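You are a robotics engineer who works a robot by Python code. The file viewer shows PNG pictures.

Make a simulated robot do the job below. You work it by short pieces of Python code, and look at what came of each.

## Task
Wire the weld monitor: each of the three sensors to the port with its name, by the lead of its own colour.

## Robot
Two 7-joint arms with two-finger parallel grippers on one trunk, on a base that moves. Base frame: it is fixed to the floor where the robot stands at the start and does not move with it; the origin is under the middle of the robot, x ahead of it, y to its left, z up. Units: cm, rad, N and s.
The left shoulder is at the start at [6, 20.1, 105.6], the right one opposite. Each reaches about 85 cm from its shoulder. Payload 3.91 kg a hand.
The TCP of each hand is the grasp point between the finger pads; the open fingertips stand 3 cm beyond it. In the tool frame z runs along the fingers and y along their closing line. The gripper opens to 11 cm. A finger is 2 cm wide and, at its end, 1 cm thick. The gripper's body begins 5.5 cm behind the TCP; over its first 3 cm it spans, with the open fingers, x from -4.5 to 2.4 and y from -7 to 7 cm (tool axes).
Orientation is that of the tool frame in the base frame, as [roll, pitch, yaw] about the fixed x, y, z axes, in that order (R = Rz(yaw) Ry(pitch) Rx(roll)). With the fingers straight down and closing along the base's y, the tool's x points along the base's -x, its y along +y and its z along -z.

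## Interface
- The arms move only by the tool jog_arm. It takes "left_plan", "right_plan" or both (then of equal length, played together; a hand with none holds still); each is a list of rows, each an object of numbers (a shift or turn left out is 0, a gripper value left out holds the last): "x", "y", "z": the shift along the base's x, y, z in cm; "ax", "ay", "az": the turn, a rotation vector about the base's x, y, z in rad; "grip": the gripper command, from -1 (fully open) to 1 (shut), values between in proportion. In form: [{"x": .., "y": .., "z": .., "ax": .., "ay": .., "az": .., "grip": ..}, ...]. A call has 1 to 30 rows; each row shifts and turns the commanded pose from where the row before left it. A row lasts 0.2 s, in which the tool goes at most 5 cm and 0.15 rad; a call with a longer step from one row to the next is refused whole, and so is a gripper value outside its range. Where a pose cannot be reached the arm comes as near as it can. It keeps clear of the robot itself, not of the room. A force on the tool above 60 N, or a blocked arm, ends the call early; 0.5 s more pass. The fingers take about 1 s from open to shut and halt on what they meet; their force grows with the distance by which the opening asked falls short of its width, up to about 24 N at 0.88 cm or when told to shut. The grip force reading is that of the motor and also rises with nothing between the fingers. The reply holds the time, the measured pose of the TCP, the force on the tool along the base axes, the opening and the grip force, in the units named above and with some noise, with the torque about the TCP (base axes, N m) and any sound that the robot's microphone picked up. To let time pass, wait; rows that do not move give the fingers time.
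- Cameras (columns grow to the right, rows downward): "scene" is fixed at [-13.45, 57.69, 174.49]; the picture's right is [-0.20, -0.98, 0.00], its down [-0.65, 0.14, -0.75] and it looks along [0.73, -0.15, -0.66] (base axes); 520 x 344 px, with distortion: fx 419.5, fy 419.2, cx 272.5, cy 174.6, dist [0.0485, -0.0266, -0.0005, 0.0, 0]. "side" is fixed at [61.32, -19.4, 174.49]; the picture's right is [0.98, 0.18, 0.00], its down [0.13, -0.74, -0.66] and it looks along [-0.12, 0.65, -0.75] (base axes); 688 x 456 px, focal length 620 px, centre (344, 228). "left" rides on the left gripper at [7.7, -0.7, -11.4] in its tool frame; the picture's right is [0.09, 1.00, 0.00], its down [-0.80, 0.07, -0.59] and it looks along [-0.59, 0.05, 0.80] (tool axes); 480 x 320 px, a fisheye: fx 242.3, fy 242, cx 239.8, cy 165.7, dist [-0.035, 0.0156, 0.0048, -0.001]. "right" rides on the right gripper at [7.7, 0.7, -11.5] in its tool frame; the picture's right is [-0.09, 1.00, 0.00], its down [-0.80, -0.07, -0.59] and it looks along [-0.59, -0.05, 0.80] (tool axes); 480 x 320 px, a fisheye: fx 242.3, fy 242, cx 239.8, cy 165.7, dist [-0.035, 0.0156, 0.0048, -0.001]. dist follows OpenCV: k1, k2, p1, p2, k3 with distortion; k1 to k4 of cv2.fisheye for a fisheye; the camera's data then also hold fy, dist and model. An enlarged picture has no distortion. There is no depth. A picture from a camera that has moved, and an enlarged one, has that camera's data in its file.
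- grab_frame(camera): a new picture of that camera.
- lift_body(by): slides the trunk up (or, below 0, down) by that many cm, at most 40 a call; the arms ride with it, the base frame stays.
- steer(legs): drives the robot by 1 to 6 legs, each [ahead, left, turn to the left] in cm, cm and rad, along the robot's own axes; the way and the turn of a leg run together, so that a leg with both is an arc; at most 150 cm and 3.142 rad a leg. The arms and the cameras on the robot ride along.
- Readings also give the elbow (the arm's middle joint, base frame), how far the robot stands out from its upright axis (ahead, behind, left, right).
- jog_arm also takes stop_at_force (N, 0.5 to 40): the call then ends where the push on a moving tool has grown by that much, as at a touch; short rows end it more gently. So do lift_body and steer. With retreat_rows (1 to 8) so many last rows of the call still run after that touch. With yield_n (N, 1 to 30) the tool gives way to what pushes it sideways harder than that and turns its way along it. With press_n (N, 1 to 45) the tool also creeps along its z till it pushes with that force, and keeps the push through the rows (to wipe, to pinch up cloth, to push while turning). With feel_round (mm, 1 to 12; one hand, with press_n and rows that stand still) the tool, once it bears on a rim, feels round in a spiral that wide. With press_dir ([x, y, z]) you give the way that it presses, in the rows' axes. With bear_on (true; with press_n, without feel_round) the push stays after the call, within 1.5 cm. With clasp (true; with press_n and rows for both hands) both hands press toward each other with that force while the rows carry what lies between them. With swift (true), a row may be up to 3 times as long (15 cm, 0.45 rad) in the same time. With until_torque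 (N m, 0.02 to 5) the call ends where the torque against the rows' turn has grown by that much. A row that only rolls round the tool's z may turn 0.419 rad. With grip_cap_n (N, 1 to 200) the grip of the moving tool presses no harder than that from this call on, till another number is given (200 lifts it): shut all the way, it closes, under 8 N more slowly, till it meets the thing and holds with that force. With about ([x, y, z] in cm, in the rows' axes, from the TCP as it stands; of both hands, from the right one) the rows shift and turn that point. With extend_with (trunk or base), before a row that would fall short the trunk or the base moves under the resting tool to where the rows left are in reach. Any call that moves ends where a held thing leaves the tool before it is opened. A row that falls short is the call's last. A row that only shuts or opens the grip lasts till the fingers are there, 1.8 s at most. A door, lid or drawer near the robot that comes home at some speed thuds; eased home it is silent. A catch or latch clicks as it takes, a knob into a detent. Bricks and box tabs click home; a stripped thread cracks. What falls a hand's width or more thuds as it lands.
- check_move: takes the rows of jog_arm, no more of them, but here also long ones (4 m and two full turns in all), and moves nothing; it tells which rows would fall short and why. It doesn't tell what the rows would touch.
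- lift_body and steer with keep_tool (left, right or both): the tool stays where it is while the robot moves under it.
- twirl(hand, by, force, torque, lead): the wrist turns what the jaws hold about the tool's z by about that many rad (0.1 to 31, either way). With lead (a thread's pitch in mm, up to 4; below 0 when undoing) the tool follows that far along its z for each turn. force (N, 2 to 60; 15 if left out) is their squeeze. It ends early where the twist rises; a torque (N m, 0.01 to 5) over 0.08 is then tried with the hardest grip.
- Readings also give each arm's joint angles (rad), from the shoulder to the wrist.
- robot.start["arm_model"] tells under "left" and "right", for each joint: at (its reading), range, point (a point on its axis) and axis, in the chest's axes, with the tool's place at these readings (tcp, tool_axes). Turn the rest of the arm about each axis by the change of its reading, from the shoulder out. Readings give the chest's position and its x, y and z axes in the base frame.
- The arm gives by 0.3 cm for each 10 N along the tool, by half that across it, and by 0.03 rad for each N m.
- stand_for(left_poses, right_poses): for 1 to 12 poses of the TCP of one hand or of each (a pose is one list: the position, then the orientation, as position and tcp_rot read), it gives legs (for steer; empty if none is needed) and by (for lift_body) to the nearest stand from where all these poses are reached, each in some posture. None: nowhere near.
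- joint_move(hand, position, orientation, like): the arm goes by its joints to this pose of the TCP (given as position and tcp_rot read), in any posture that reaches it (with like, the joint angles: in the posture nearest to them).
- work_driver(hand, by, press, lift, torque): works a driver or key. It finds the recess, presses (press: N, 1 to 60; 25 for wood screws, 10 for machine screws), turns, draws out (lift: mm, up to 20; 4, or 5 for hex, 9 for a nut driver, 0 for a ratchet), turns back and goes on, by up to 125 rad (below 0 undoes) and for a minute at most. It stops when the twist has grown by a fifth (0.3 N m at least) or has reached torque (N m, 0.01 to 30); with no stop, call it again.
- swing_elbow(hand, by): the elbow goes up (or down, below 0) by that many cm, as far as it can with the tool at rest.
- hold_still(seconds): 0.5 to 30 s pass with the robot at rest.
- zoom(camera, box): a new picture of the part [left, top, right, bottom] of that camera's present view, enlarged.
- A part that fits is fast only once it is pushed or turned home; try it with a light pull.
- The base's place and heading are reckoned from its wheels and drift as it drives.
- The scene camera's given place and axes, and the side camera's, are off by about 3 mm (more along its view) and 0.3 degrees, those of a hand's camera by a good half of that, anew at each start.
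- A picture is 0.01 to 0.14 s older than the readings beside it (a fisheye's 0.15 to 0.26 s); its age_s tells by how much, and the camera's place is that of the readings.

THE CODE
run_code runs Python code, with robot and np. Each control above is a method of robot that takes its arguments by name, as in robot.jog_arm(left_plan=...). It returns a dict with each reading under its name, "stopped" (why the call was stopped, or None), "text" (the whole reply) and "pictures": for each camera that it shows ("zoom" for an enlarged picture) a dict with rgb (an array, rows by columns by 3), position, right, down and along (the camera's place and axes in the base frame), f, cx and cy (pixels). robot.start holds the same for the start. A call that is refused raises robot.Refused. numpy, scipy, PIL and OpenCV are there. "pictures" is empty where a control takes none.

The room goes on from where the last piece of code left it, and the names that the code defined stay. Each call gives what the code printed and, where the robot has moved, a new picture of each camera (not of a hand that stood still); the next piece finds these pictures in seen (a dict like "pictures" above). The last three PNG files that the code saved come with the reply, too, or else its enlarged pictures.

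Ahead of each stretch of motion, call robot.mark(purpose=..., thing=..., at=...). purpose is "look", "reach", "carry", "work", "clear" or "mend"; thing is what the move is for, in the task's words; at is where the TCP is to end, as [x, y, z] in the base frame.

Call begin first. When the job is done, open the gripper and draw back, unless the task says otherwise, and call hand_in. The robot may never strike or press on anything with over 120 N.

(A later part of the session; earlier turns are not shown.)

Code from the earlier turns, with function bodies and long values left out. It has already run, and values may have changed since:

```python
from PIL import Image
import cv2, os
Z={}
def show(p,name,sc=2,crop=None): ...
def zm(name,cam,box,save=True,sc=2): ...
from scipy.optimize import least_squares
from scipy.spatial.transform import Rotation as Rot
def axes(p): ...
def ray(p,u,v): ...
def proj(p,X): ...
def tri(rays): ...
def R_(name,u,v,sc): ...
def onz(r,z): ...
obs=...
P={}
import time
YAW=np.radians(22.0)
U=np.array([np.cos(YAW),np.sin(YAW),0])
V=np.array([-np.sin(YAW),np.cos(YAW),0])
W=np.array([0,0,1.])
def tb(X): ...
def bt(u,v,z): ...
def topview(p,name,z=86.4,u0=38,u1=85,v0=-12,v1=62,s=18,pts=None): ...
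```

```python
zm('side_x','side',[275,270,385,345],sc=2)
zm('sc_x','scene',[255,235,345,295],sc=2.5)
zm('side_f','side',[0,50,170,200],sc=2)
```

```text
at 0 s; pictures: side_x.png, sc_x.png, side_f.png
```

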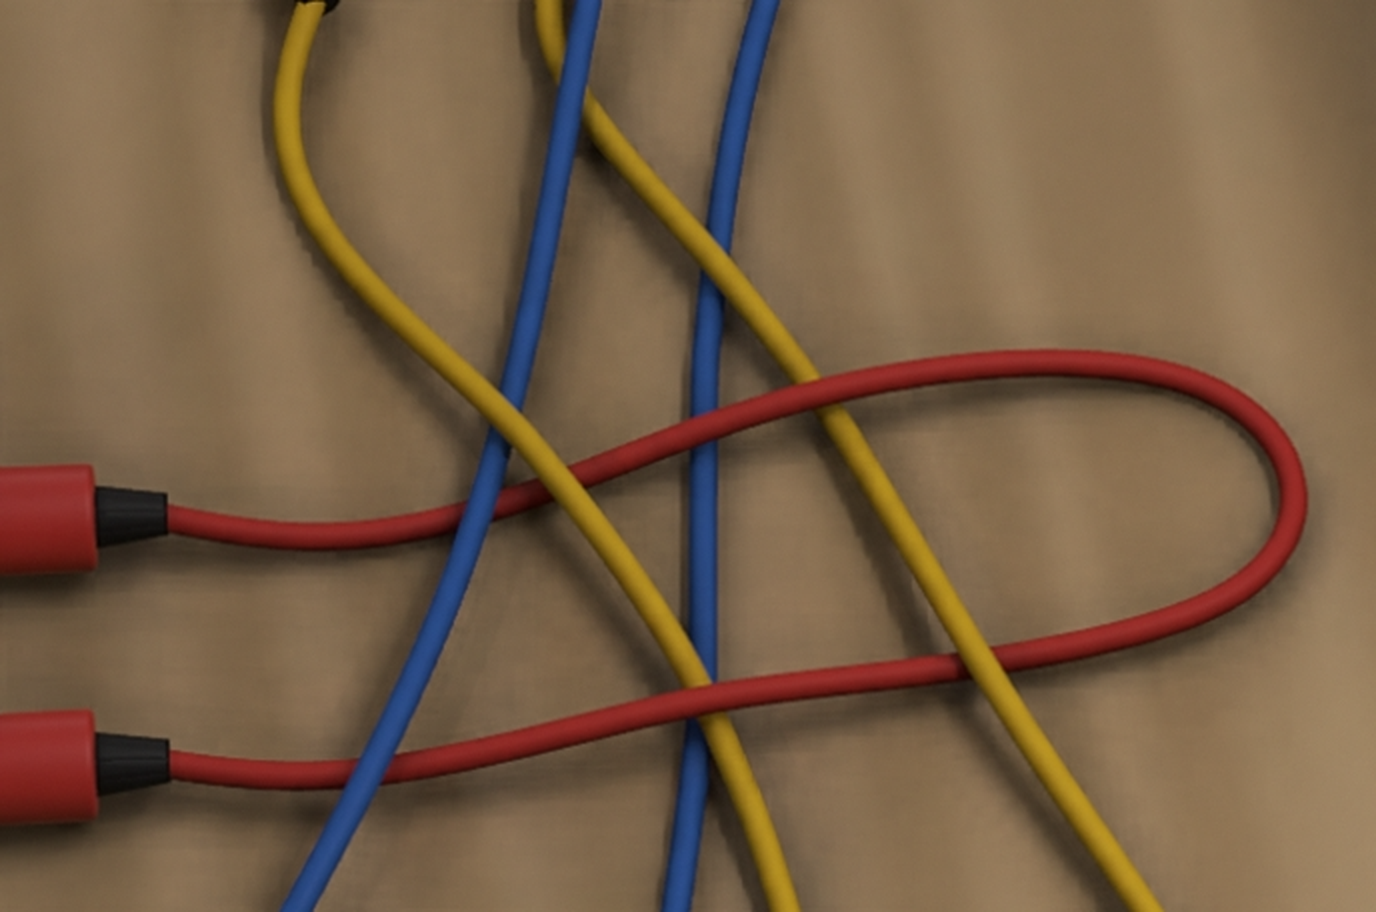

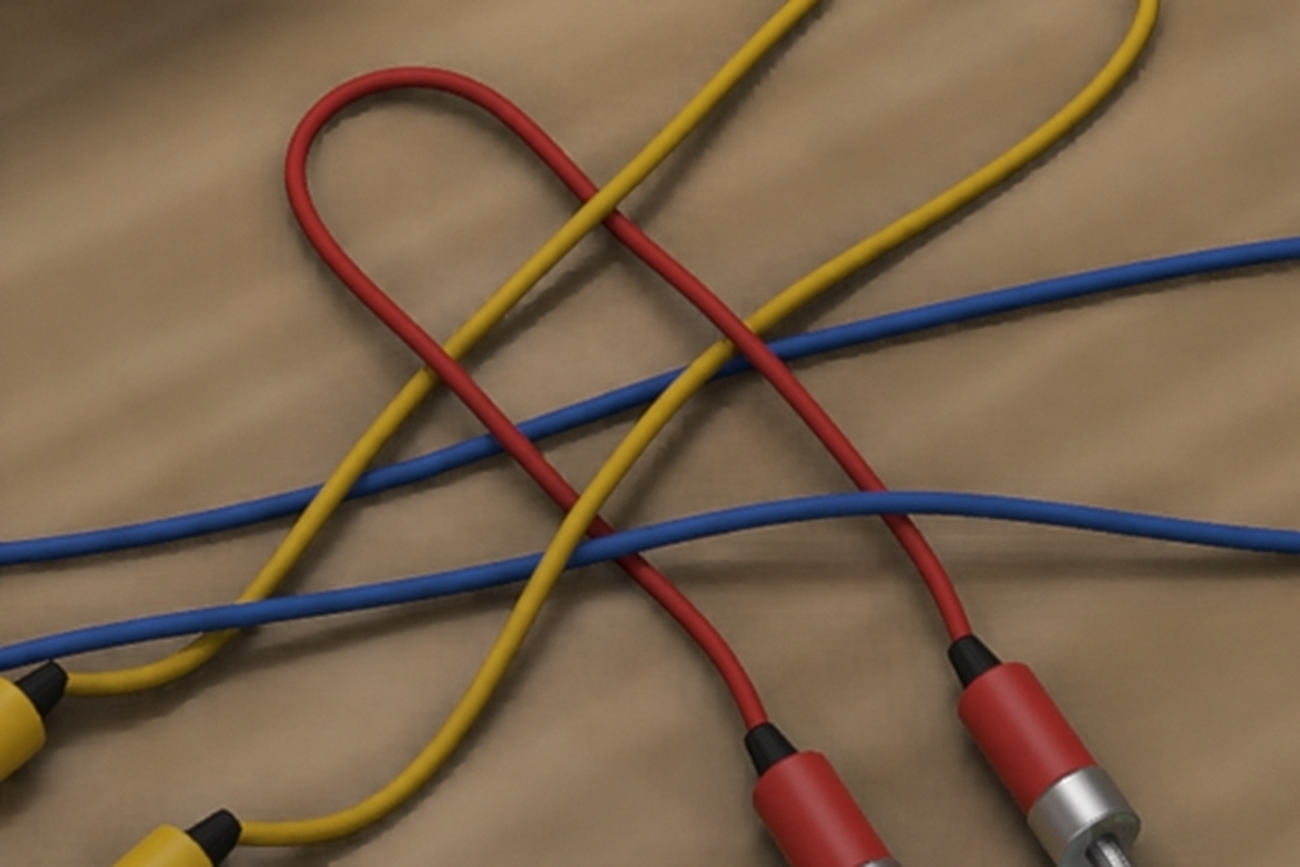

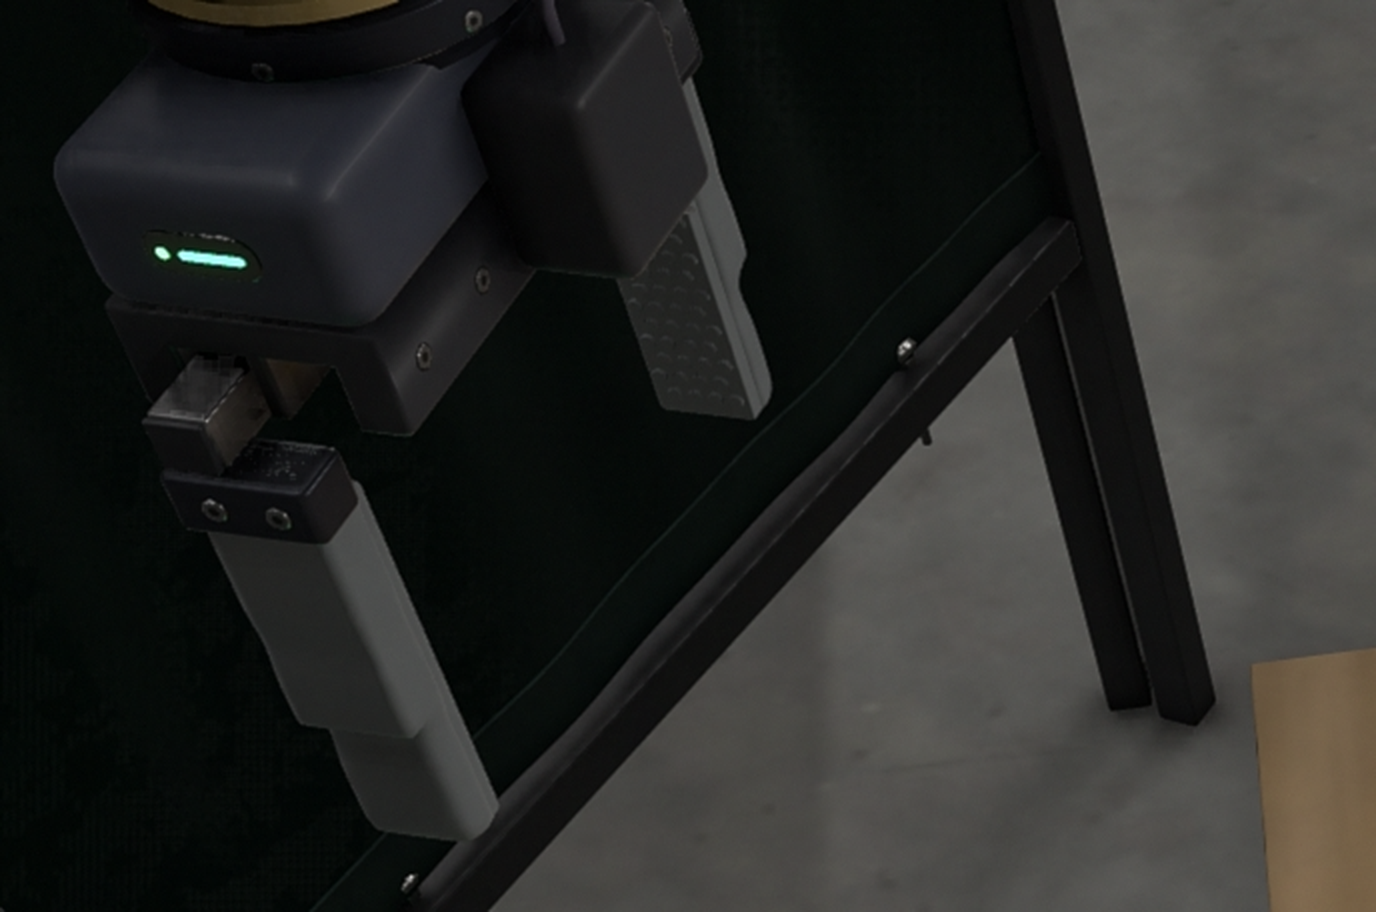

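```python
AM=robot.start['arm_model']
def rotm(a,t):
    a=np.array(a,float); a/=np.linalg.norm(a); K=np.array([[0,-a[2],a[1]],[a[2],0,-a[0]],[-a[1],a[0],0]])
    return np.eye(3)+np.sin(t)*K+(1-np.cos(t))*K@K
def fk(h,q,full=False):
    m=AM[h]; R=np.eye(3); t=np.zeros(3); pts=[]; ax=[]
    for i in range(7):
        p=np.array(m['point'][i]); a=np.array(m['axis'][i])
        pts.append(R@p+t); ax.append(R@a)
        Ri=rotm(a,q[i]-m['at'][i]); t=t+R@(p-Ri@p); R=R@Ri
    T=R@np.array(m['tcp'])+t; Rt=R@np.array(m['tool_axes']).T
    return (T,Rt,np.array(pts),np.array(ax)) if full else (T,Rt)
def toolR(yaw,tilt):
    # fingers lean toward 'yaw' by tilt; camera (tool +x) is behind
    d=np.array([np.cos(yaw),np.sin(yaw),0]); z=d*np.sin(tilt)-W*np.cos(tilt); y=np.cross(W,d); x=np.cross(y,z)
    return np.c_[x,y,z]
def rpy(R): return Rot.from_matrix(R).as_euler('xyz').tolist()
def Rof(r): return Rot.from_euler('xyz',r).as_matrix()
def ik(h,pos,R,q0,base=(0,0,0),zc=105.62,w=0.05):
    Rb=rotm(W,base[2]); pc=Rb.T@(pos-np.array([base[0],base[1],zc])); Rc=Rb.T@R
    lo,hi=np.array(AM[h]['range']).T
    def f(q):
        T,Rt=fk(h,q); return np.r_[T-pc,30*Rot.from_matrix(Rt@Rc.T).as_rotvec(),w*(q-q0)]
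    s=least_squares(f,np.clip(q0,lo+.011,hi-.011),bounds=(lo+.01,hi-.01),max_nfev=60)
    return s.x,np.linalg.norm(s.fun[:6])
TILT=np.radians(30)
print(toolR(0,0))
def plugpose(k,tilt=TILT):
    d=P[k+'tip']-P[k+'end']; d[2]=0; d/=np.linalg.norm(d); g=P[k+'end']+2.2*d; R=toolR(np.arctan2(d[1],d[0]),tilt)
    return g-2.3*R[:,2],R
def sockpose(k,tilt=TILT):
    R=toolR(YAW,tilt); return P[k]-2.2*U-2.3*R[:,2],R
poses={k:plugpose(k) for k in ['B1','B2','Y1','Y2','R1','R2']}
poses.update({k:sockpose(k) for k in ['sGAS','sWIRE','sAMPS','mAMPS','mWIRE','mGAS']})
q0=np.array(AM['left']['at'])
for k,(p,R) in poses.items():
    q,e=ik('left',p,R,q0); T,Rt,pts,ax=fk('left',q,True); print(k,p,q,round(e,2),'elbow',pts[3]+[0,0,105.6],'sw',np.linalg.norm(pts[5]-pts[1]).round(1))
print(robot.stand_for(left_poses=[list(p)+rpy(R) for p,R in poses.values()]))
```

```text
[[-1.  0.  0.]
 [ 0.  1.  0.]
 [ 0.  0. -1.]]
B1 [52.31 58.15 88.73] [ 0.51  0.8  -0.02  1.21 -0.99  0.87  1.55] 0.0 elbow [ 27.13  39.18 123.74] sw 53.5
B2 [48.17 58.49 88.73] [ 0.59  0.71  0.05  1.38 -1.1   0.82  1.63] 0.0 elbow [ 24.1   40.42 125.6 ] sw 50.2
Y1 [44.4  49.51 88.95] [ 0.41  0.72  0.    1.45 -0.94  1.16  2.27] 0.0 elbow [ 26.24  37.16 126.57] sw 48.8
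Y2 [41.01 47.21 88.93] [ 2.24 -1.09  1.57  2.06  0.35  0.7   1.47] 14.11 elbow [ 24.51   3.44 128.44] sw 33.5
R1 [40.58 36.99 88.68] [ 0.88  0.89  0.83  1.45 -0.84  1.64 -2.7 ] 0.0 elbow [ 22.69  46.38 118.66] sw 48.6
R2 [41.55 33.15 88.64] [ 0.82  0.93  0.86  1.47 -0.84  1.63 -2.59] 0.0 elbow [ 24.29  45.64 117.96] sw 48.2
sGAS [48.74 76.24 93.08] [ 1.08  0.94  0.41  0.59 -0.28  0.94 -0.57] 0.0 elbow [ 18.84  49.44 116.31] sw 62.2
sWIRE [51.9  68.37 93.03] [ 0.99  0.78  0.35  0.96 -0.34  0.72 -0.37] 0.0 elbow [ 18.87  47.03 121.4 ] sw 57.7
sAMPS [55.07 60.52 92.96] [ 0.84  0.7   0.27  1.17 -0.43  0.6  -0.13] 0.0 elbow [ 20.47  44.16 124.37] sw 54.2
mAMPS [61.43 44.74 92.81] [ 0.55  0.71  0.3   1.35 -0.92  0.59  0.56] 0.0 elbow [ 24.69  39.75 125.72] sw 50.7
mWIRE [63.39 39.83 92.75] [ 0.34  0.73  0.11  1.35 -0.84  0.56  0.63] 0.0 elbow [ 27.23  35.74 126.69] sw 50.8
mGAS [67.4  29.87 92.62] [ 0.16  0.85  0.15  1.26 -0.99  0.68  0.89] 0.0 elbow [ 31.    31.62 125.14] sw 52.5
{'stopped': None, 'text': 'legs: [[7.5, 7.5, 0.0]]\nby: 0.0', 'legs': [[7.5, 7.5, 0.0]], 'by': 0.0, 'pictures': {}}
at 0 s; pictures: scene, side
```

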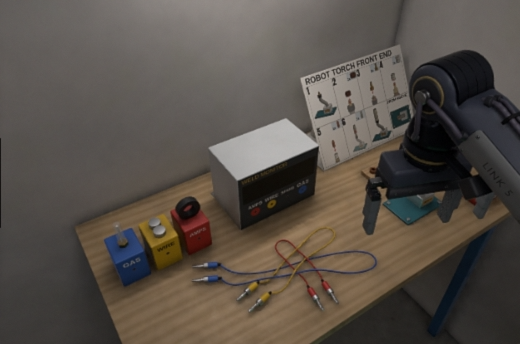

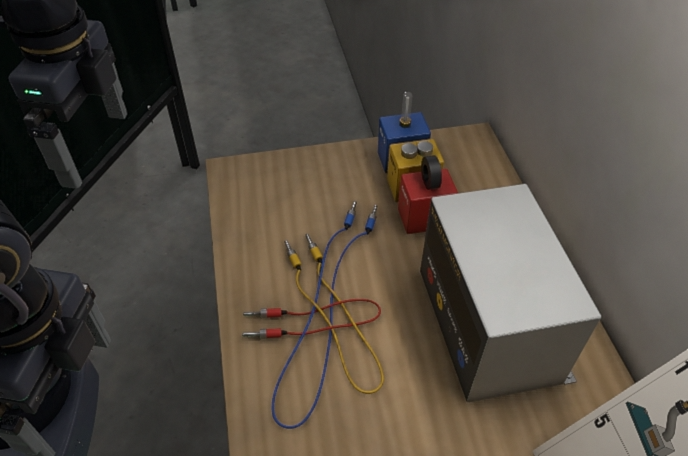

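```python
p=zm('l0_a','left',[230,80,335,150],sc=2.5)
print({a:(b if a!='rgb' else b.shape) for a,b in p.items()})
p=zm('l0_b','left',[310,115,420,220],sc=2.5)
print({a:(b if a!='rgb' else b.shape) for a,b in p.items()})
p=zm('r0_a','right',[355,65,475,205],sc=2.5)
print({a:(b if a!='rgb' else b.shape) for a,b in p.items()})
```

```text
{'position': array([ 16.4 ,  28.49, 141.53]), 'right': array([-0.09,  1.  ,  0.  ]), 'down': array([0.8 , 0.07, 0.59]), 'along': array([ 0.59,  0.05, -0.8 ]), 'f': 997.0, 'cx': 42.4, 'cy': 469.5, 'age_s': 0.208, 'rgb': (480, 480, 3)}
{'position': array([ 16.4 ,  28.49, 141.53]), 'right': array([-0.09,  1.  ,  0.  ]), 'down': array([0.8 , 0.07, 0.59]), 'along': array([ 0.59,  0.05, -0.8 ]), 'f': 722.8, 'cx': -216.5, 'cy': 232.5, 'age_s': 0.208, 'rgb': (480, 480, 3)}
{'position': array([ 23.05,   4.53, 132.44]), 'right': array([ 0.09,  1.  , -0.  ]), 'down': array([ 0.8 , -0.07,  0.59]), 'along': array([ 0.59, -0.05, -0.81]), 'f': 413.1, 'cx': -216.0, 'cy': 335.9, 'age_s': 0.199, 'rgb': (480, 480, 3)}
at 0 s; pictures: l0_a.png, l0_b.png, r0_a.png
```

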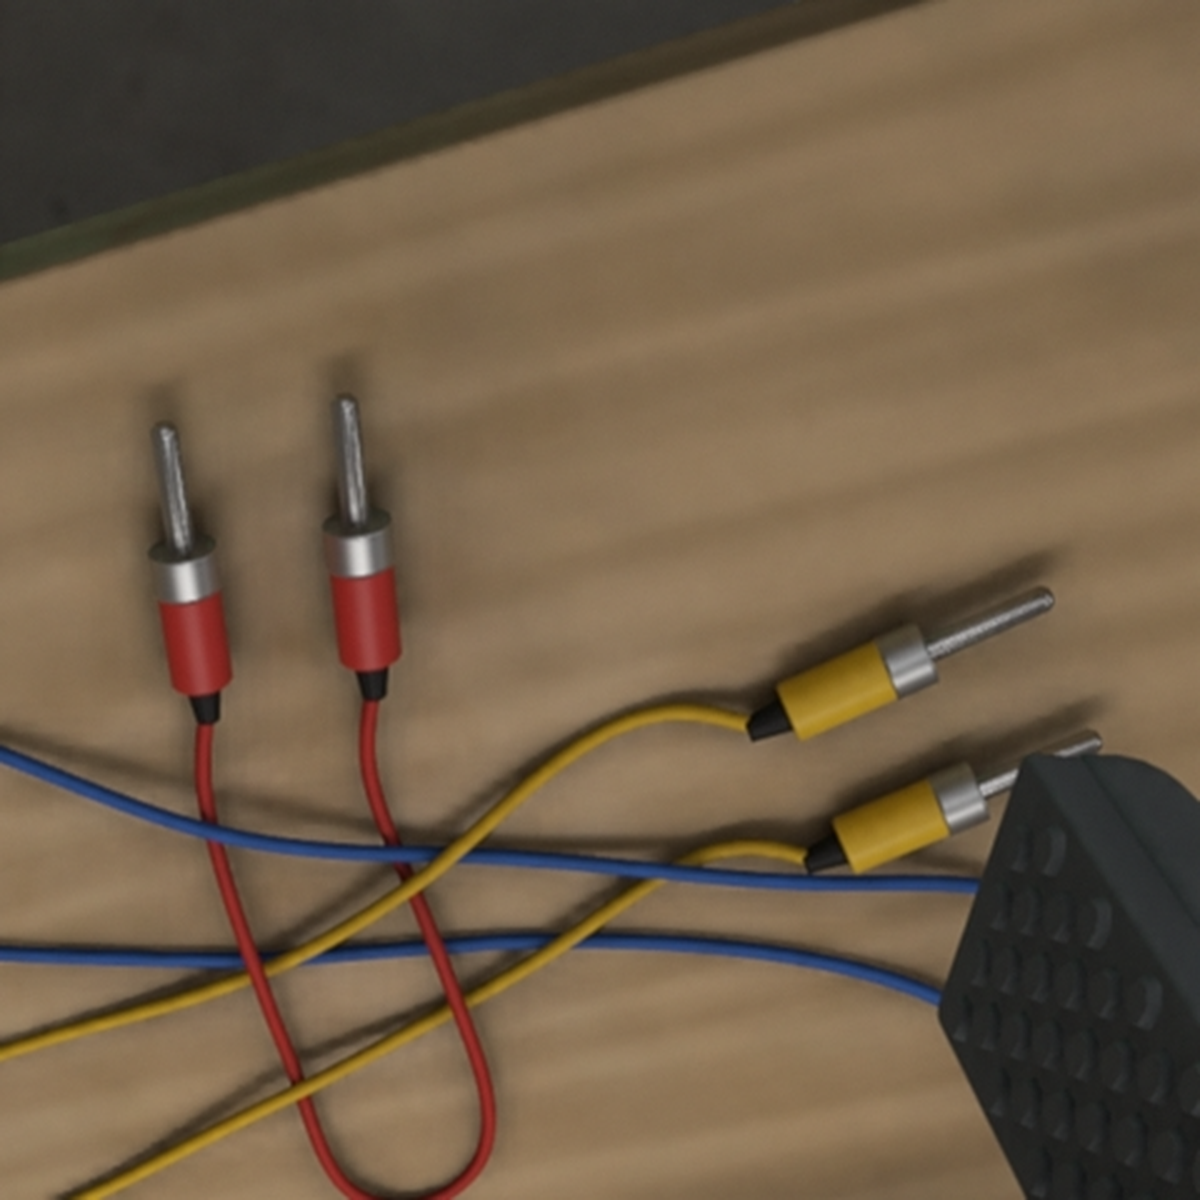

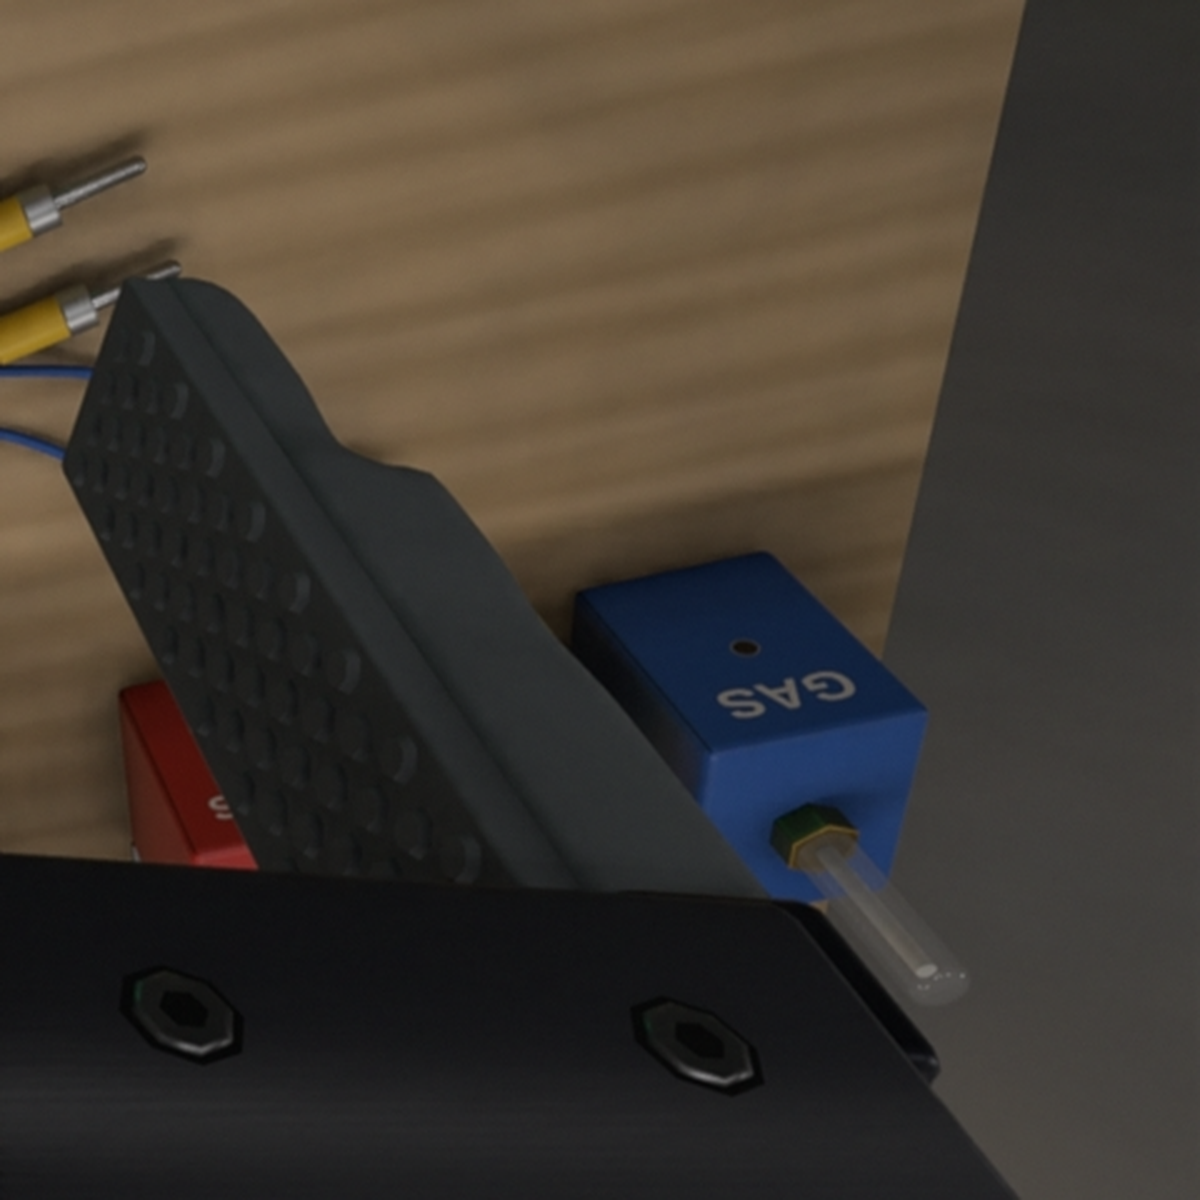

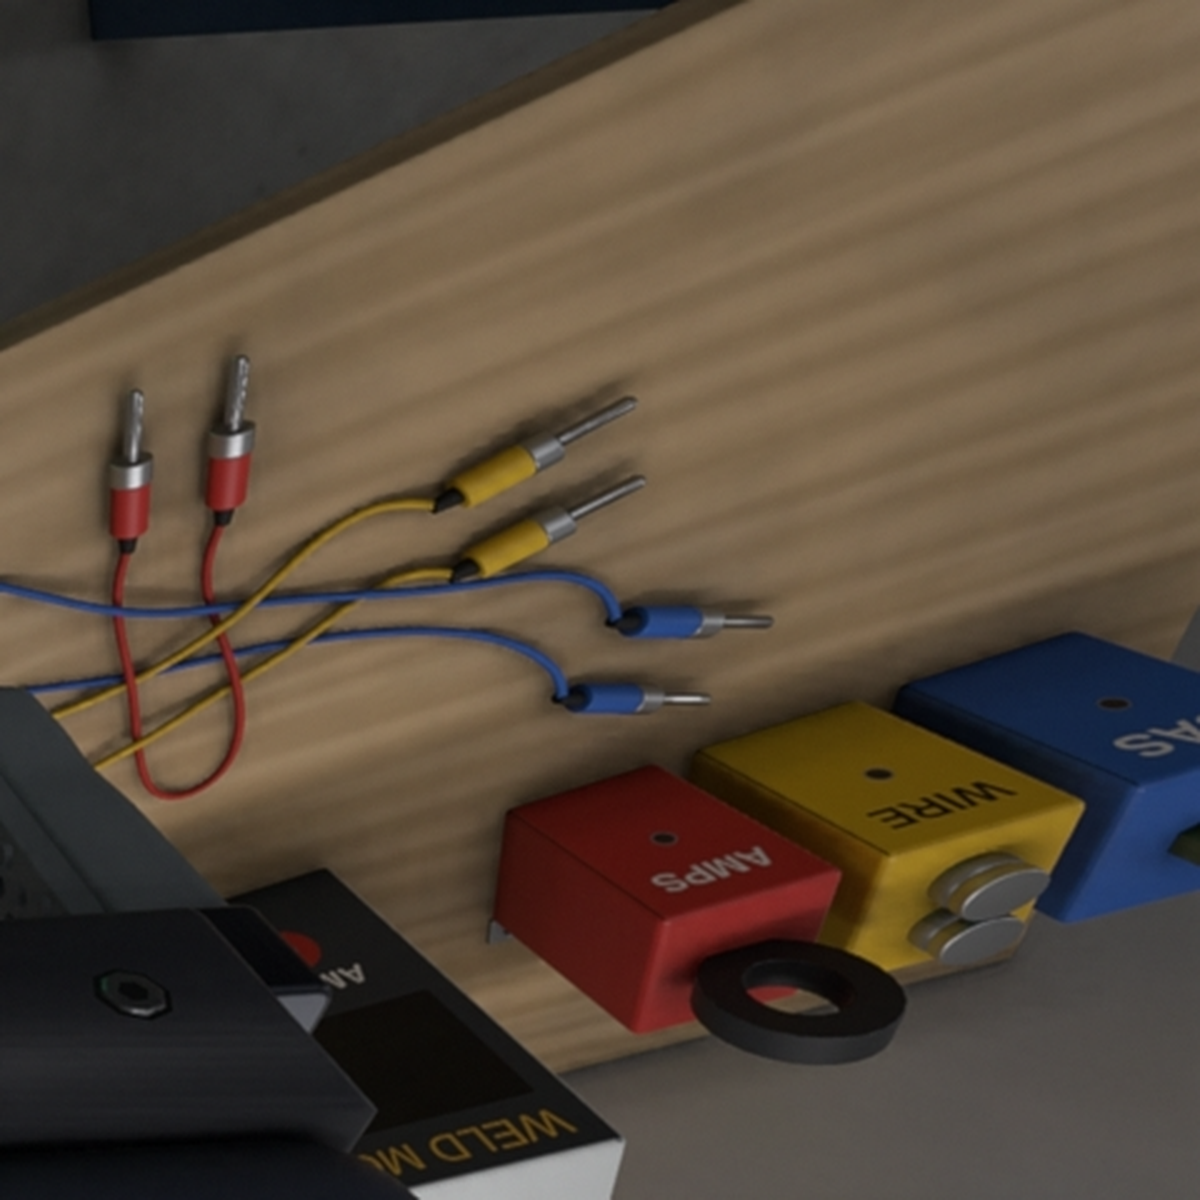

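```python
S0=robot.start
def tcp(r,h='left'): return np.array(r[h+'_position'],float),Rof(r[h+'_tcp_rot'])
T0,R0=tcp(S0)
from PIL import ImageDraw
def overlay(name,pts,sc,out=None,col=(0,255,0),r=4):
    p=Z[name]; im=Image.fromarray(p['rgb']); im=im.resize((int(im.width*sc),int(im.height*sc)),Image.LANCZOS); d=ImageDraw.Draw(im)
    for q in proj(p,np.array(pts))*sc:
        d.ellipse([q[0]-r,q[1]-r,q[0]+r,q[1]+r],outline=col)
    im.save(f'p/{out or name}.png'); return proj(p,np.array(pts))*sc
cor=[T0+R0@np.array([x,y*5.5,3]) for y in (-1,1) for x in (-1,1)]
zm('l0_f1','left',[120,100,180,160],save=False); zm('l0_f2','left',[300,110,360,170],save=False)
print(overlay('l0_f1',cor,2)); print(overlay('l0_f2',cor,2)); print(overlay('side_f',cor,2))
```

```text
[[ 662.97  629.15]
 [ 615.72  275.55]
 [2692.1   783.3 ]
 [2797.03  454.39]]
[[-1901.82   485.46]
 [-1949.75   126.78]
 [  156.53   641.84]
 [  262.97   308.19]]
[[532.67 812.79]
 [429.02 799.08]
 [780.72 432.08]
 [686.2  420.88]]
at 0 s; pictures: l0_f1.png, l0_f2.png, side_f.png
```

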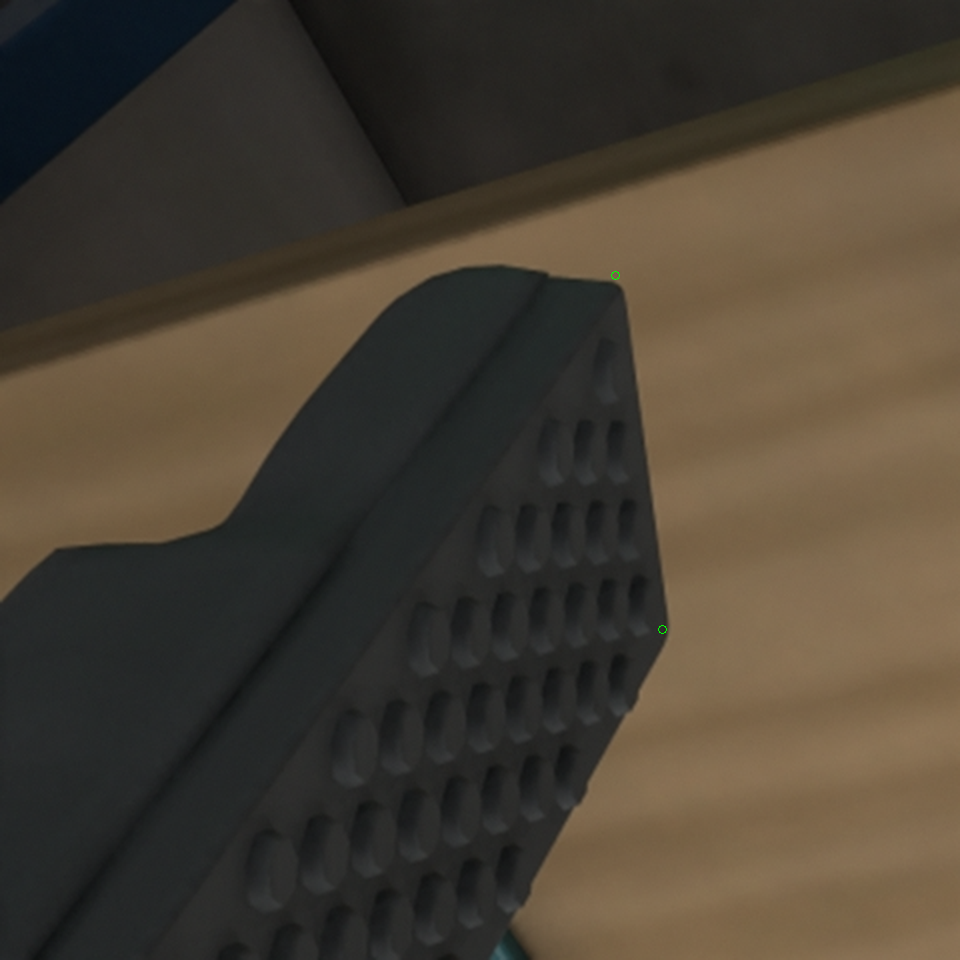

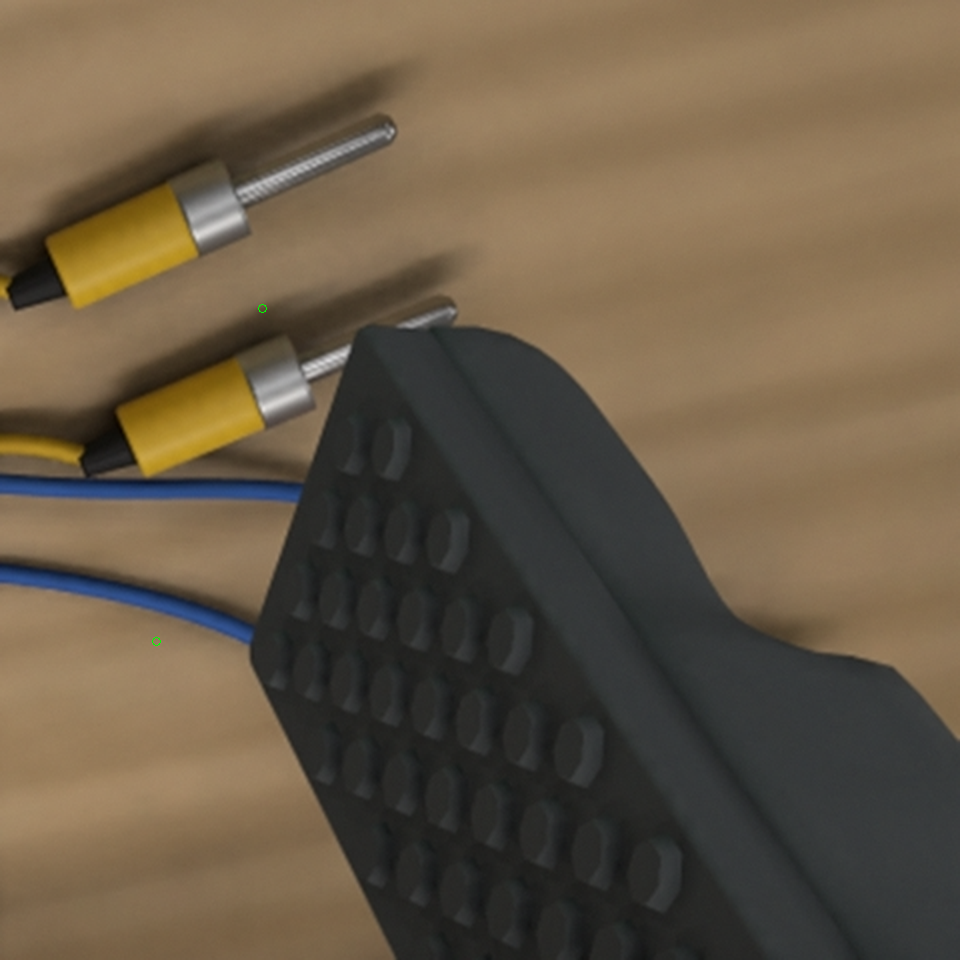

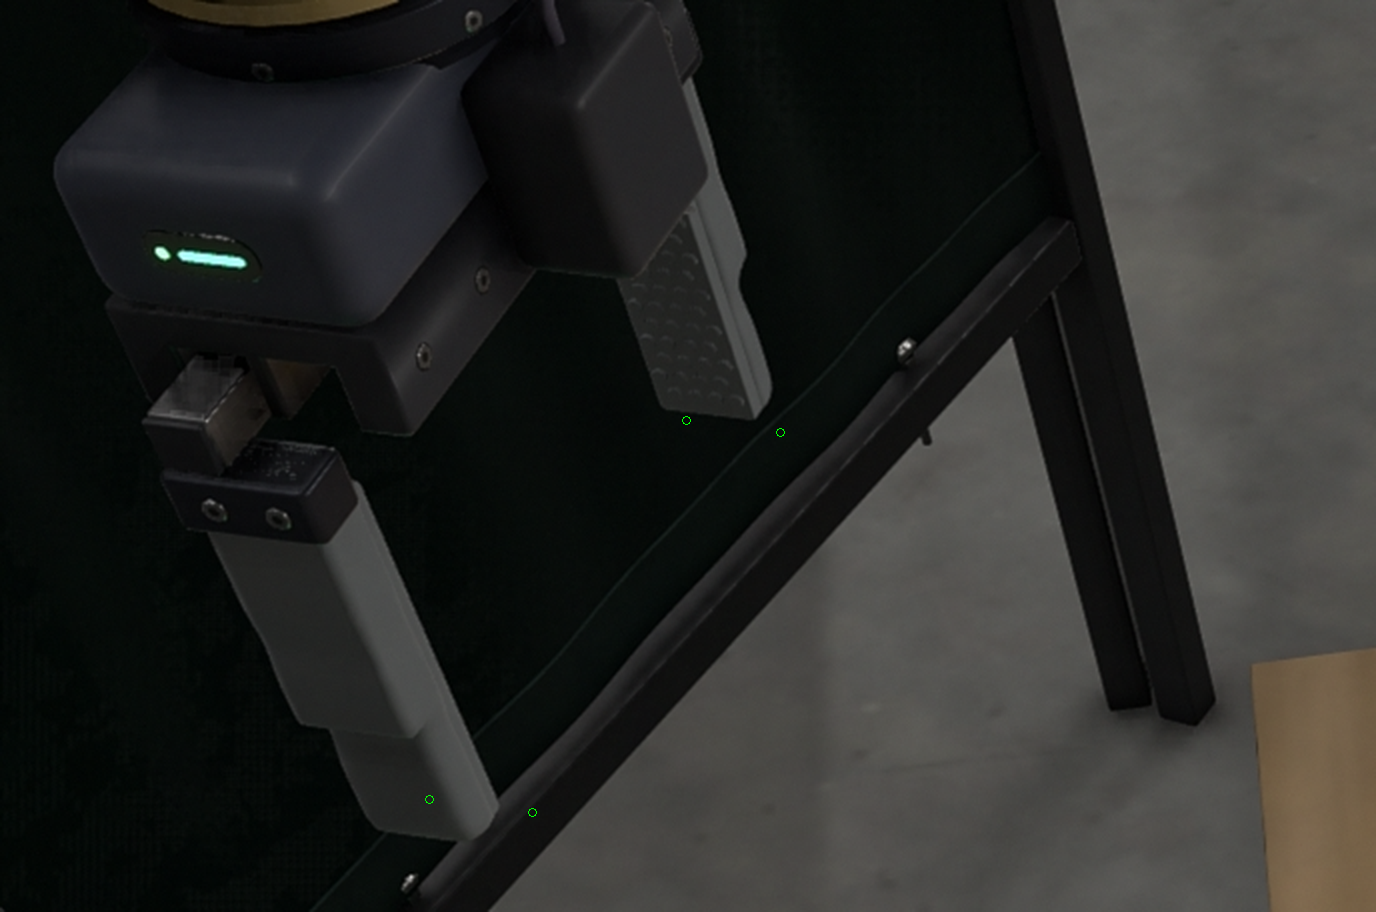

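```python
CAMS=['scene','side','left','right']
def camof(name):
    if name.startswith('sc'): return 'scene'
    if name.startswith('side'): return 'side'
    return 'left' if name[0]=='l' else 'right'
D={c:np.zeros(6) for c in CAMS}
def corr(p,d):
    A=axes(p); q=dict(p); q['position']=np.array(p['position'])+A@d[:3]; A2=A@Rot.from_rotvec(d[3:]).as_matrix()
    q['right'],q['down'],q['along']=A2.T; return q
def C(name): return corr(Z[name],D[camof(name)])
def add(k,*o): obs.setdefault(k,[]).extend(o)
add('R2tip',('l0_a',165,422,2.5),('r0_a',136,389,2.5)); add('R1tip',('l0_a',345,394,2.5),('r0_a',242,355,2.5))
add('R2end',('l0_a',206,720,2.5),('r0_a',127,550,2.5)); add('R1end',('l0_a',373,697,2.5),('r0_a',223,522,2.5))
add('Y2tip',('l0_a',1054,596,2.5),('r0_a',636,401,2.5)); add('Y2end',('l0_a',751,729,2.5),('r0_a',437,505,2.5))
add('Y1tip',('l0_a',1102,739,2.5),('r0_a',646,480,2.5)); add('Y1end',('l0_a',809,862,2.5),('r0_a',454,576,2.5))
add('B2tip',('r0_a',774,622,2.5)); add('B1tip',('r0_a',710,700,2.5)); add('B2end',('r0_a',614,624,2.5)); add('B1end',('r0_a',562,699,2.5))
add('sGAS',('l0_b',745,648,2.5),('r0_a',1114,704,2.5)); add('sWIRE',('r0_a',878,774,2.5)); add('sAMPS',('r0_a',664,839,2.5))
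add('gas_tip',('l0_b',926,970,2.5)); add('mon_bl',('r0_a',326,869,2.5))
# known tool points: (picture, T, R, sx, sy, halfwidth, u, v, sc)
fobs=[('l0_f1',T0,R0,-1,-1,5.5,668,634,2),('l0_f1',T0,R0,1,-1,5.5,623,282,2),('l0_f2',T0,R0,-1,1,5.5,249,655,2),('l0_f2',T0,R0,1,1,5.5,360,324,2),
      ('side_f',T0,R0,-1,1,5.5,754,419,2),('side_f',T0,R0,1,1,5.5,661,408,2)]
SOCK=['sGAS','sWIRE','sAMPS','mAMPS','mWIRE','mSP','mGAS']
SIG={}
extra=[]
def BA(verbose=True):
    global D,HW
    names=list(obs); n=len(names)
    hp=sorted({o[0].split('_')[0] for k in names for o in obs[k] if camof(o[0]) in('left',)})
    x0=np.r_[np.concatenate([D[c] for c in CAMS]),np.concatenate([P[k] for k in names]),0.05,90.8,86.05,77.07,YAW,np.zeros(6*len(hp))]
    def res(x,rep=False):
        d={c:x[6*i:6*i+6] for i,c in enumerate(CAMS)}; X={k:x[24+3*i:27+3*i] for i,k in enumerate(names)}
        hw,zs,zt,uf,yw=x[24+3*n:29+3*n]; e={h:x[29+3*n+6*i:35+3*n+6*i] for i,h in enumerate(hp)}
        r=[]; cache={}
        def cam(nm):
            if nm not in cache: cache[nm]=corr(Z[nm],d[camof(nm)]+e.get(nm.split('_')[0],0))
            return cache[nm]
        for c in CAMS:
            s=1 if c in('scene','side') else .6
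            r+=list(d[c]/(s*np.array([.3,.3,.45,.005,.005,.005])))
        for h in hp: r+=list(e[h]/np.array([.025,.025,.025,.0008,.0008,.0008]))
        for k in names:
            for nm,u,v,sc in obs[k]:
                p=cam(nm); q=proj(p,X[k])[0]-np.array([u,v])/sc; q=q/p['f']*np.linalg.norm(X[k]-p['position'])
                sg=(0.025 if k in SOCK else 0.08) if nm[0] in 's' else (0.02 if k in SOCK else 0.06)
                sg=SIG.get(k,sg)
                if nm[:2] in('r0','l0'): sg=max(sg,0.05)
                r+=list(q/sg)
                if rep and np.linalg.norm(q)>2*sg: print('  ',k,nm,q)
        for nm,T,R,sx,sy,h,u,v,sc in fobs:
            p=cam(nm); Xf=T+R@np.array([sx*1.0,sy*(h+hw),3]); q=(proj(p,Xf)[0]-np.array([u,v])/sc)/p['f']*np.linalg.norm(Xf-p['position'])
            r+=list(q/0.04)
            if rep: print('  finger',nm,q)
        r.append((hw-0.05)/0.07)
        uu=np.array([np.cos(yw),np.sin(yw),0])
        for k in SOCK: r+=[(X[k][2]-zs)/0.02,(X[k]@uu-uf)/0.02]
        for k in ['mon_bl','mon_br','amps_br','amps_bl','gas_bl','gas_br']: r.append((X[k][2]-zt)/0.12)
        for k in ['mon_tr','mon_tl','mon_tlb']: r.append((X[k][2]-X['mon_trb'][2])/0.1)
        for k in ['B2','Y1','Y2','R1','R2']: r.append((X[k+'tip'][2]+X[k+'end'][2]-X['B1tip'][2]-X['B1end'][2])/0.15)
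        for f in extra: r+=list(f(X,zt,uf,uu))
        if rep: print('hw,zs,zt,uf,yaw',hw,zs,zt,uf,np.degrees(yw))
        return np.array(r)
    s=least_squares(res,x0,loss='soft_l1',f_scale=2,x_scale='jac')
    x=s.x; res(x,verbose)
    D={c:x[6*i:6*i+6] for i,c in enumerate(CAMS)}
    for i,k in enumerate(names): P[k]=x[24+3*i:27+3*i]
    cov=np.linalg.pinv(s.jac.T@s.jac); sd=np.sqrt(np.diag(cov))
    if verbose:
        for c in CAMS: print(c,D[c][:3],np.degrees(D[c][3:]))
        for i,k in enumerate(names): print(k,P[k],tb(P[k]),sd[24+3*i:27+3*i])
    return s
t=time.time(); s=BA(); print(time.time()-t)
```

```text
finger l0_f1 [0.01 0.03]
  finger l0_f1 [-0.01 -0.03]
  finger l0_f2 [-0.02  0.02]
  finger l0_f2 [ 0.01 -0.03]
  finger side_f [0.03 0.01]
  finger side_f [-0.02  0.  ]
hw,zs,zt,uf,yaw 0.07884182203490021 91.03493837941268 86.32787477056785 76.90793089209217 21.559277141098597
scene [-0.02 -0.07 -0.05] [ 0.09  0.34 -0.01]
side [0.18 0.01 0.42] [-0.1   0.13  0.04]
left [-0.21 -0.1   0.43] [ 0.02 -0.13 -0.04]
right [-0.26  0.03 -0.03] [-0.02  0.03 -0.06]
sGAS [52.26 77.   91.03] [77.3  51.82 91.03] [0.17 0.27 0.23]
sWIRE [55.39 69.11 91.03] [77.24 43.33 91.03] [0.18 0.23 0.23]
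sAMPS [58.5  61.23 91.04] [77.18 34.86 91.04] [0.18 0.2  0.23]
mAMPS [64.75 45.43 91.04] [77.06 17.87 91.04] [0.2  0.15 0.23]
mWIRE [66.68 40.53 91.04] [77.01 12.6  91.04] [0.21 0.14 0.23]
mSP [68.66 35.51 91.03] [76.96  7.2  91.03] [0.22 0.13 0.23]
mGAS [70.6  30.58 91.03] [76.92  1.91 91.03] [0.22 0.12 0.23]
mon_bl [63.11 49.91 86.35] [77.21 22.64 86.35] [0.21 0.17 0.26]
mon_br [72.51 26.19 86.27] [77.04 -2.88 86.27] [0.25 0.14 0.27]
mon_tr [ 72.6   26.17 104.83] [ 77.12  -2.93 104.83] [0.23 0.13 0.18]
mon_tl [ 63.17  49.83 104.87] [ 77.24  22.53 104.87] [0.19 0.17 0.18]
mon_tlb [ 77.79  55.72 104.8 ] [ 93.    22.53 104.8 ] [0.26 0.21 0.19]
mon_trb [ 87.1   31.91 104.83] [ 92.71  -3.04 104.83] [0.3  0.16 0.18]
amps_br [59.91 58.17 86.35] [77.34 31.49 86.35] [0.2  0.21 0.27]
amps_bl [57.46 64.31 86.28] [77.36 38.1  86.28] [0.2  0.23 0.27]
amps_tr [59.82 58.16 95.52] [77.25 31.51 95.52] [0.19 0.2  0.23]
gas_bl [51.19 80.12 86.31] [77.47 55.11 86.31] [0.19 0.29 0.27]
gas_br [53.63 73.93 86.42] [77.42 48.46 86.42] [0.19 0.27 0.27]
gas_tip [ 56.45  78.65 102.11] [ 81.8   51.77 102.11] [0.19 0.27 0.2 ]
B1tip [53.12 63.89 87.02] [73.19 39.34 87.02] [0.17 0.22 0.25]
B1end [52.49 56.63 86.93] [69.89 32.85 86.93] [0.17 0.19 0.24]
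B2tip [48.97 64.25 87.05] [69.47 41.23 87.05] [0.16 0.22 0.25]
B2end [48.47 56.94 86.9 ] [66.27 34.64 86.9 ] [0.15 0.19 0.25]
Y1tip [41.41 54.29 87.05] [58.73 34.82 87.05] [0.12 0.17 0.24]
Y1end [45.31 48.18 86.99] [60.06 27.69 86.99] [0.13 0.15 0.25]
Y2tip [37.97 52.01 87.02] [54.69 33.99 87.02] [0.11 0.16 0.24]
Y2end [41.88 45.9  86.97] [56.02 26.87 86.97] [0.12 0.14 0.24]
R1tip [34.76 35.09 86.99] [45.37 19.51 86.99] [0.1  0.1  0.24]
R1end [41.88 36.81 86.88] [52.62 18.44 86.88] [0.12 0.11 0.25]
R2tip [35.73 31.2  87.  ] [44.81 15.54 87.  ] [0.1  0.09 0.24]
R2end [42.84 32.95 86.85] [52.06 14.5  86.85] [0.12 0.1  0.25]
10.242531538009644
at 0 s; pictures: none, as the robot has not moved
```

```python
from scipy.interpolate import CubicSpline, PchipInterpolator
YAW=np.radians(21.56); U=np.array([np.cos(YAW),np.sin(YAW),0]); V=np.array([-np.sin(YAW),np.cos(YAW),0])
TILT=np.radians(25); ZT=86.3
GP=np.array([0.25,0,2.65])      # grasp point on the plug's axis, tool frame
def gw(w): return float(np.clip(1-w/5.5,-1,1))
def yt(R):
    y=R[:,1]; yaw=np.arctan2(-y[0],y[1]); d=np.array([np.cos(yaw),np.sin(yaw),0]); return yaw,np.arctan2(R[:,2]@d,-R[2,2])
def rows_from(poses,grips=None):
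    rows=[]
    for i in range(1,len(poses)):
        d=poses[i][0]-poses[i-1][0]; a=Rot.from_matrix(poses[i][1]@poses[i-1][1].T).as_rotvec()
        r=dict(x=float(d[0]),y=float(d[1]),z=float(d[2]),ax=float(a[0]),ay=float(a[1]),az=float(a[2]))
        if grips is not None: r['grip']=float(grips[i])
        rows.append(r)
    return rows
def path(T,R,wps,v=4.0,w=0.14,ramp=2.5,grip=None,yaw0=None,Rend=None):
    """wps: (grasp point, yaw, tilt); smooth, eased rows starting from TCP pose T,R"""
    y0,t0=yt(R)
    if yaw0 is not None: y0+=2*np.pi*np.round((yaw0-y0)/(2*np.pi))
    K=np.array([np.r_[T+R@GP,y0,t0]]+[np.r_[p,y,t] for p,y,t in wps])
    seg=np.maximum(np.linalg.norm(np.diff(K[:,:3],axis=0),axis=1)/v,np.hypot(np.diff(K[:,3]),np.diff(K[:,4]))/w)+1e-6
    s=np.r_[0,np.cumsum(seg)]; ss=np.linspace(0,s[-1],400); Q=PchipInterpolator(s,K)(ss)
    e0=Rot.from_matrix(R@toolR(y0,t0).T).as_rotvec()
    e1=np.zeros(3) if Rend is None else Rot.from_matrix(Rend@toolR(*K[-1,3:]).T).as_rotvec()
    def pose(q,f):
        Rr=Rot.from_rotvec(e0*(1-f)+e1*f).as_matrix()@toolR(q[3],q[4]); return q[:3]-Rr@GP,Rr
    PP=[pose(q,f) for q,f in zip(Q,ss/s[-1])]
    c=np.r_[0,np.cumsum([max(np.linalg.norm(b[0]-a[0])/v,Rot.from_matrix(b[1]@a[1].T).magnitude()/w)+1e-9 for a,b in zip(PP,PP[1:])])]
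    n=max(2,int(np.ceil(c[-1]+ramp))); tt=np.arange(n)+.5; vel=np.minimum(1,np.minimum(tt,n-tt)/ramp)
    while vel.sum()<c[-1]: n+=1; tt=np.arange(n)+.5; vel=np.minimum(1,np.minimum(tt,n-tt)/ramp)
    cc=np.r_[0,np.cumsum(vel)]/vel.sum()*c[-1]; sn=np.interp(cc,c,ss)
    poses=[pose(q,f) for q,f in zip(PchipInterpolator(s,K)(sn),sn/s[-1])]
    g=None if grip is None else [grip(f) for f in cc/cc[-1]]
    return rows_from(poses,g),poses
def plug(k):
    d=P[k+'tip']-P[k+'end']; m=(P[k+'tip']+P[k+'end'])/2; d[2]=0; d/=np.linalg.norm(d)
    g=m-1.45*d; g[2]=ZT+0.72; return g,np.arctan2(d[1],d[0]),d
def rep(r):
    print({k:r[k] for k in r if k in('stopped','clock') or k.startswith('left_') or k.startswith('chest p') or k.startswith('robot x')})
    ex=[l for l in r['text'].split('\n') if not l.startswith(('left_','right_','clock','chest','trunk','robot x','stands'))]
    if ex: print(ex)
g,yw,d=plug('Y2'); print(g,np.degrees(yw))
pre=g+np.array([0,0,4.5])-1.0*d
rowsA,posesA=path(T0,R0,[(pre+np.array([-4,-4,13]),yw*0.8,TILT*0.85),(pre,yw,TILT)],grip=lambda f:-1+(gw(3.4)+1)*min(1,f*1.5))
print(len(rowsA))
q=np.array(S0['left_joint angles'])
for T,R in posesA:
    q,e=ik('left',T,R,q); print(T,q,round(e,2))
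print(robot.check_move(left_plan=rowsA)['text'])
# and the whole way on to the WIRE port, then to the far GAS sensor, as long rows
seq=[(T0,R0)]+[posesA[i] for i in (5,10,15,-1)]
def gpose(p,y,t=TILT): R=toolR(y,t); return p-R@GP,R
seq+=[gpose(g,yw),gpose(P['mWIRE']-8*U+4*W,YAW+.5),gpose(P['mWIRE']-2.2*U,YAW),gpose(P['mGAS']-2.2*U,YAW),gpose(P['sAMPS']-8*U,YAW),gpose(P['sGAS']-6*U,YAW),gpose(P['sGAS']-1.5*U,YAW)]
print(robot.check_move(left_plan=rows_from(seq))['text'])
```

```text
[40.71 47.73 87.02] 122.60287246995577
19
[ 24.12  29.01 130.07] [ 0.95 -0.46  0.66  1.42 -0.06  1.97 -0.36] 0.0
[ 24.28  29.21 130.  ] [ 0.96 -0.46  0.66  1.42 -0.06  1.96 -0.34] 0.0
[ 24.78  29.81 129.71] [ 0.99 -0.46  0.65  1.43 -0.04  1.93 -0.29] 0.0
[ 25.62  30.8  129.02] [ 1.04 -0.47  0.64  1.45 -0.03  1.87 -0.2 ] 0.0
[ 26.49  31.79 128.08] [ 1.09 -0.48  0.64  1.48 -0.02  1.8  -0.11] 0.0
[ 27.39  32.77 126.88] [ 1.14 -0.49  0.65  1.52 -0.01  1.73 -0.02] 0.0
[ 28.32  33.75 125.45] [ 1.19 -0.5   0.67  1.56 -0.    1.64  0.08] 0.0
[ 29.3   34.74 123.79] [ 1.26 -0.51  0.71  1.61 -0.    1.56  0.19] 0.0
[ 30.31  35.74 121.92] [ 1.33 -0.52  0.76  1.66 -0.    1.47  0.3 ] 0.0
[ 31.37  36.75 119.85] [ 1.42 -0.52  0.82  1.7  -0.01  1.38  0.43] 0.0
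[ 32.47  37.77 117.6 ] [ 1.53 -0.52  0.91  1.74 -0.01  1.29  0.56] 0.0
[ 33.61  38.81 115.2 ] [ 1.67 -0.53  1.03  1.77 -0.01  1.21  0.69] 0.0
[ 34.79  39.88 112.65] [ 1.84 -0.56  1.16  1.79  0.01  1.13  0.8 ] 0.0
[ 36.01  40.97 110.  ] [ 2.02 -0.61  1.29  1.79  0.05  1.07  0.91] 0.0
[ 37.26  42.09 107.26] [ 2.2  -0.68  1.41  1.77  0.11  1.03  1.01] 0.0
[ 38.56  43.25 104.05] [ 2.24 -0.6   1.57  1.81 -0.08  0.96  1.32] 2.0
[ 39.74  44.32 100.5 ] [ 2.24 -0.66  1.57  1.88 -0.04  0.88  1.43] 5.26
[40.85 45.33 96.9 ] [ 2.24 -0.73  1.57  1.94  0.02  0.82  1.51] 8.57
[41.51 45.93 94.75] [ 2.24 -0.79  1.57  1.97  0.08  0.79  1.55] 10.59
[41.73 46.14 94.03] [ 2.24 -0.81  1.57  1.98  0.1   0.78  1.56] 11.27
every row is in reach
every row is in reach
at 0 s; pictures: scene, side
```

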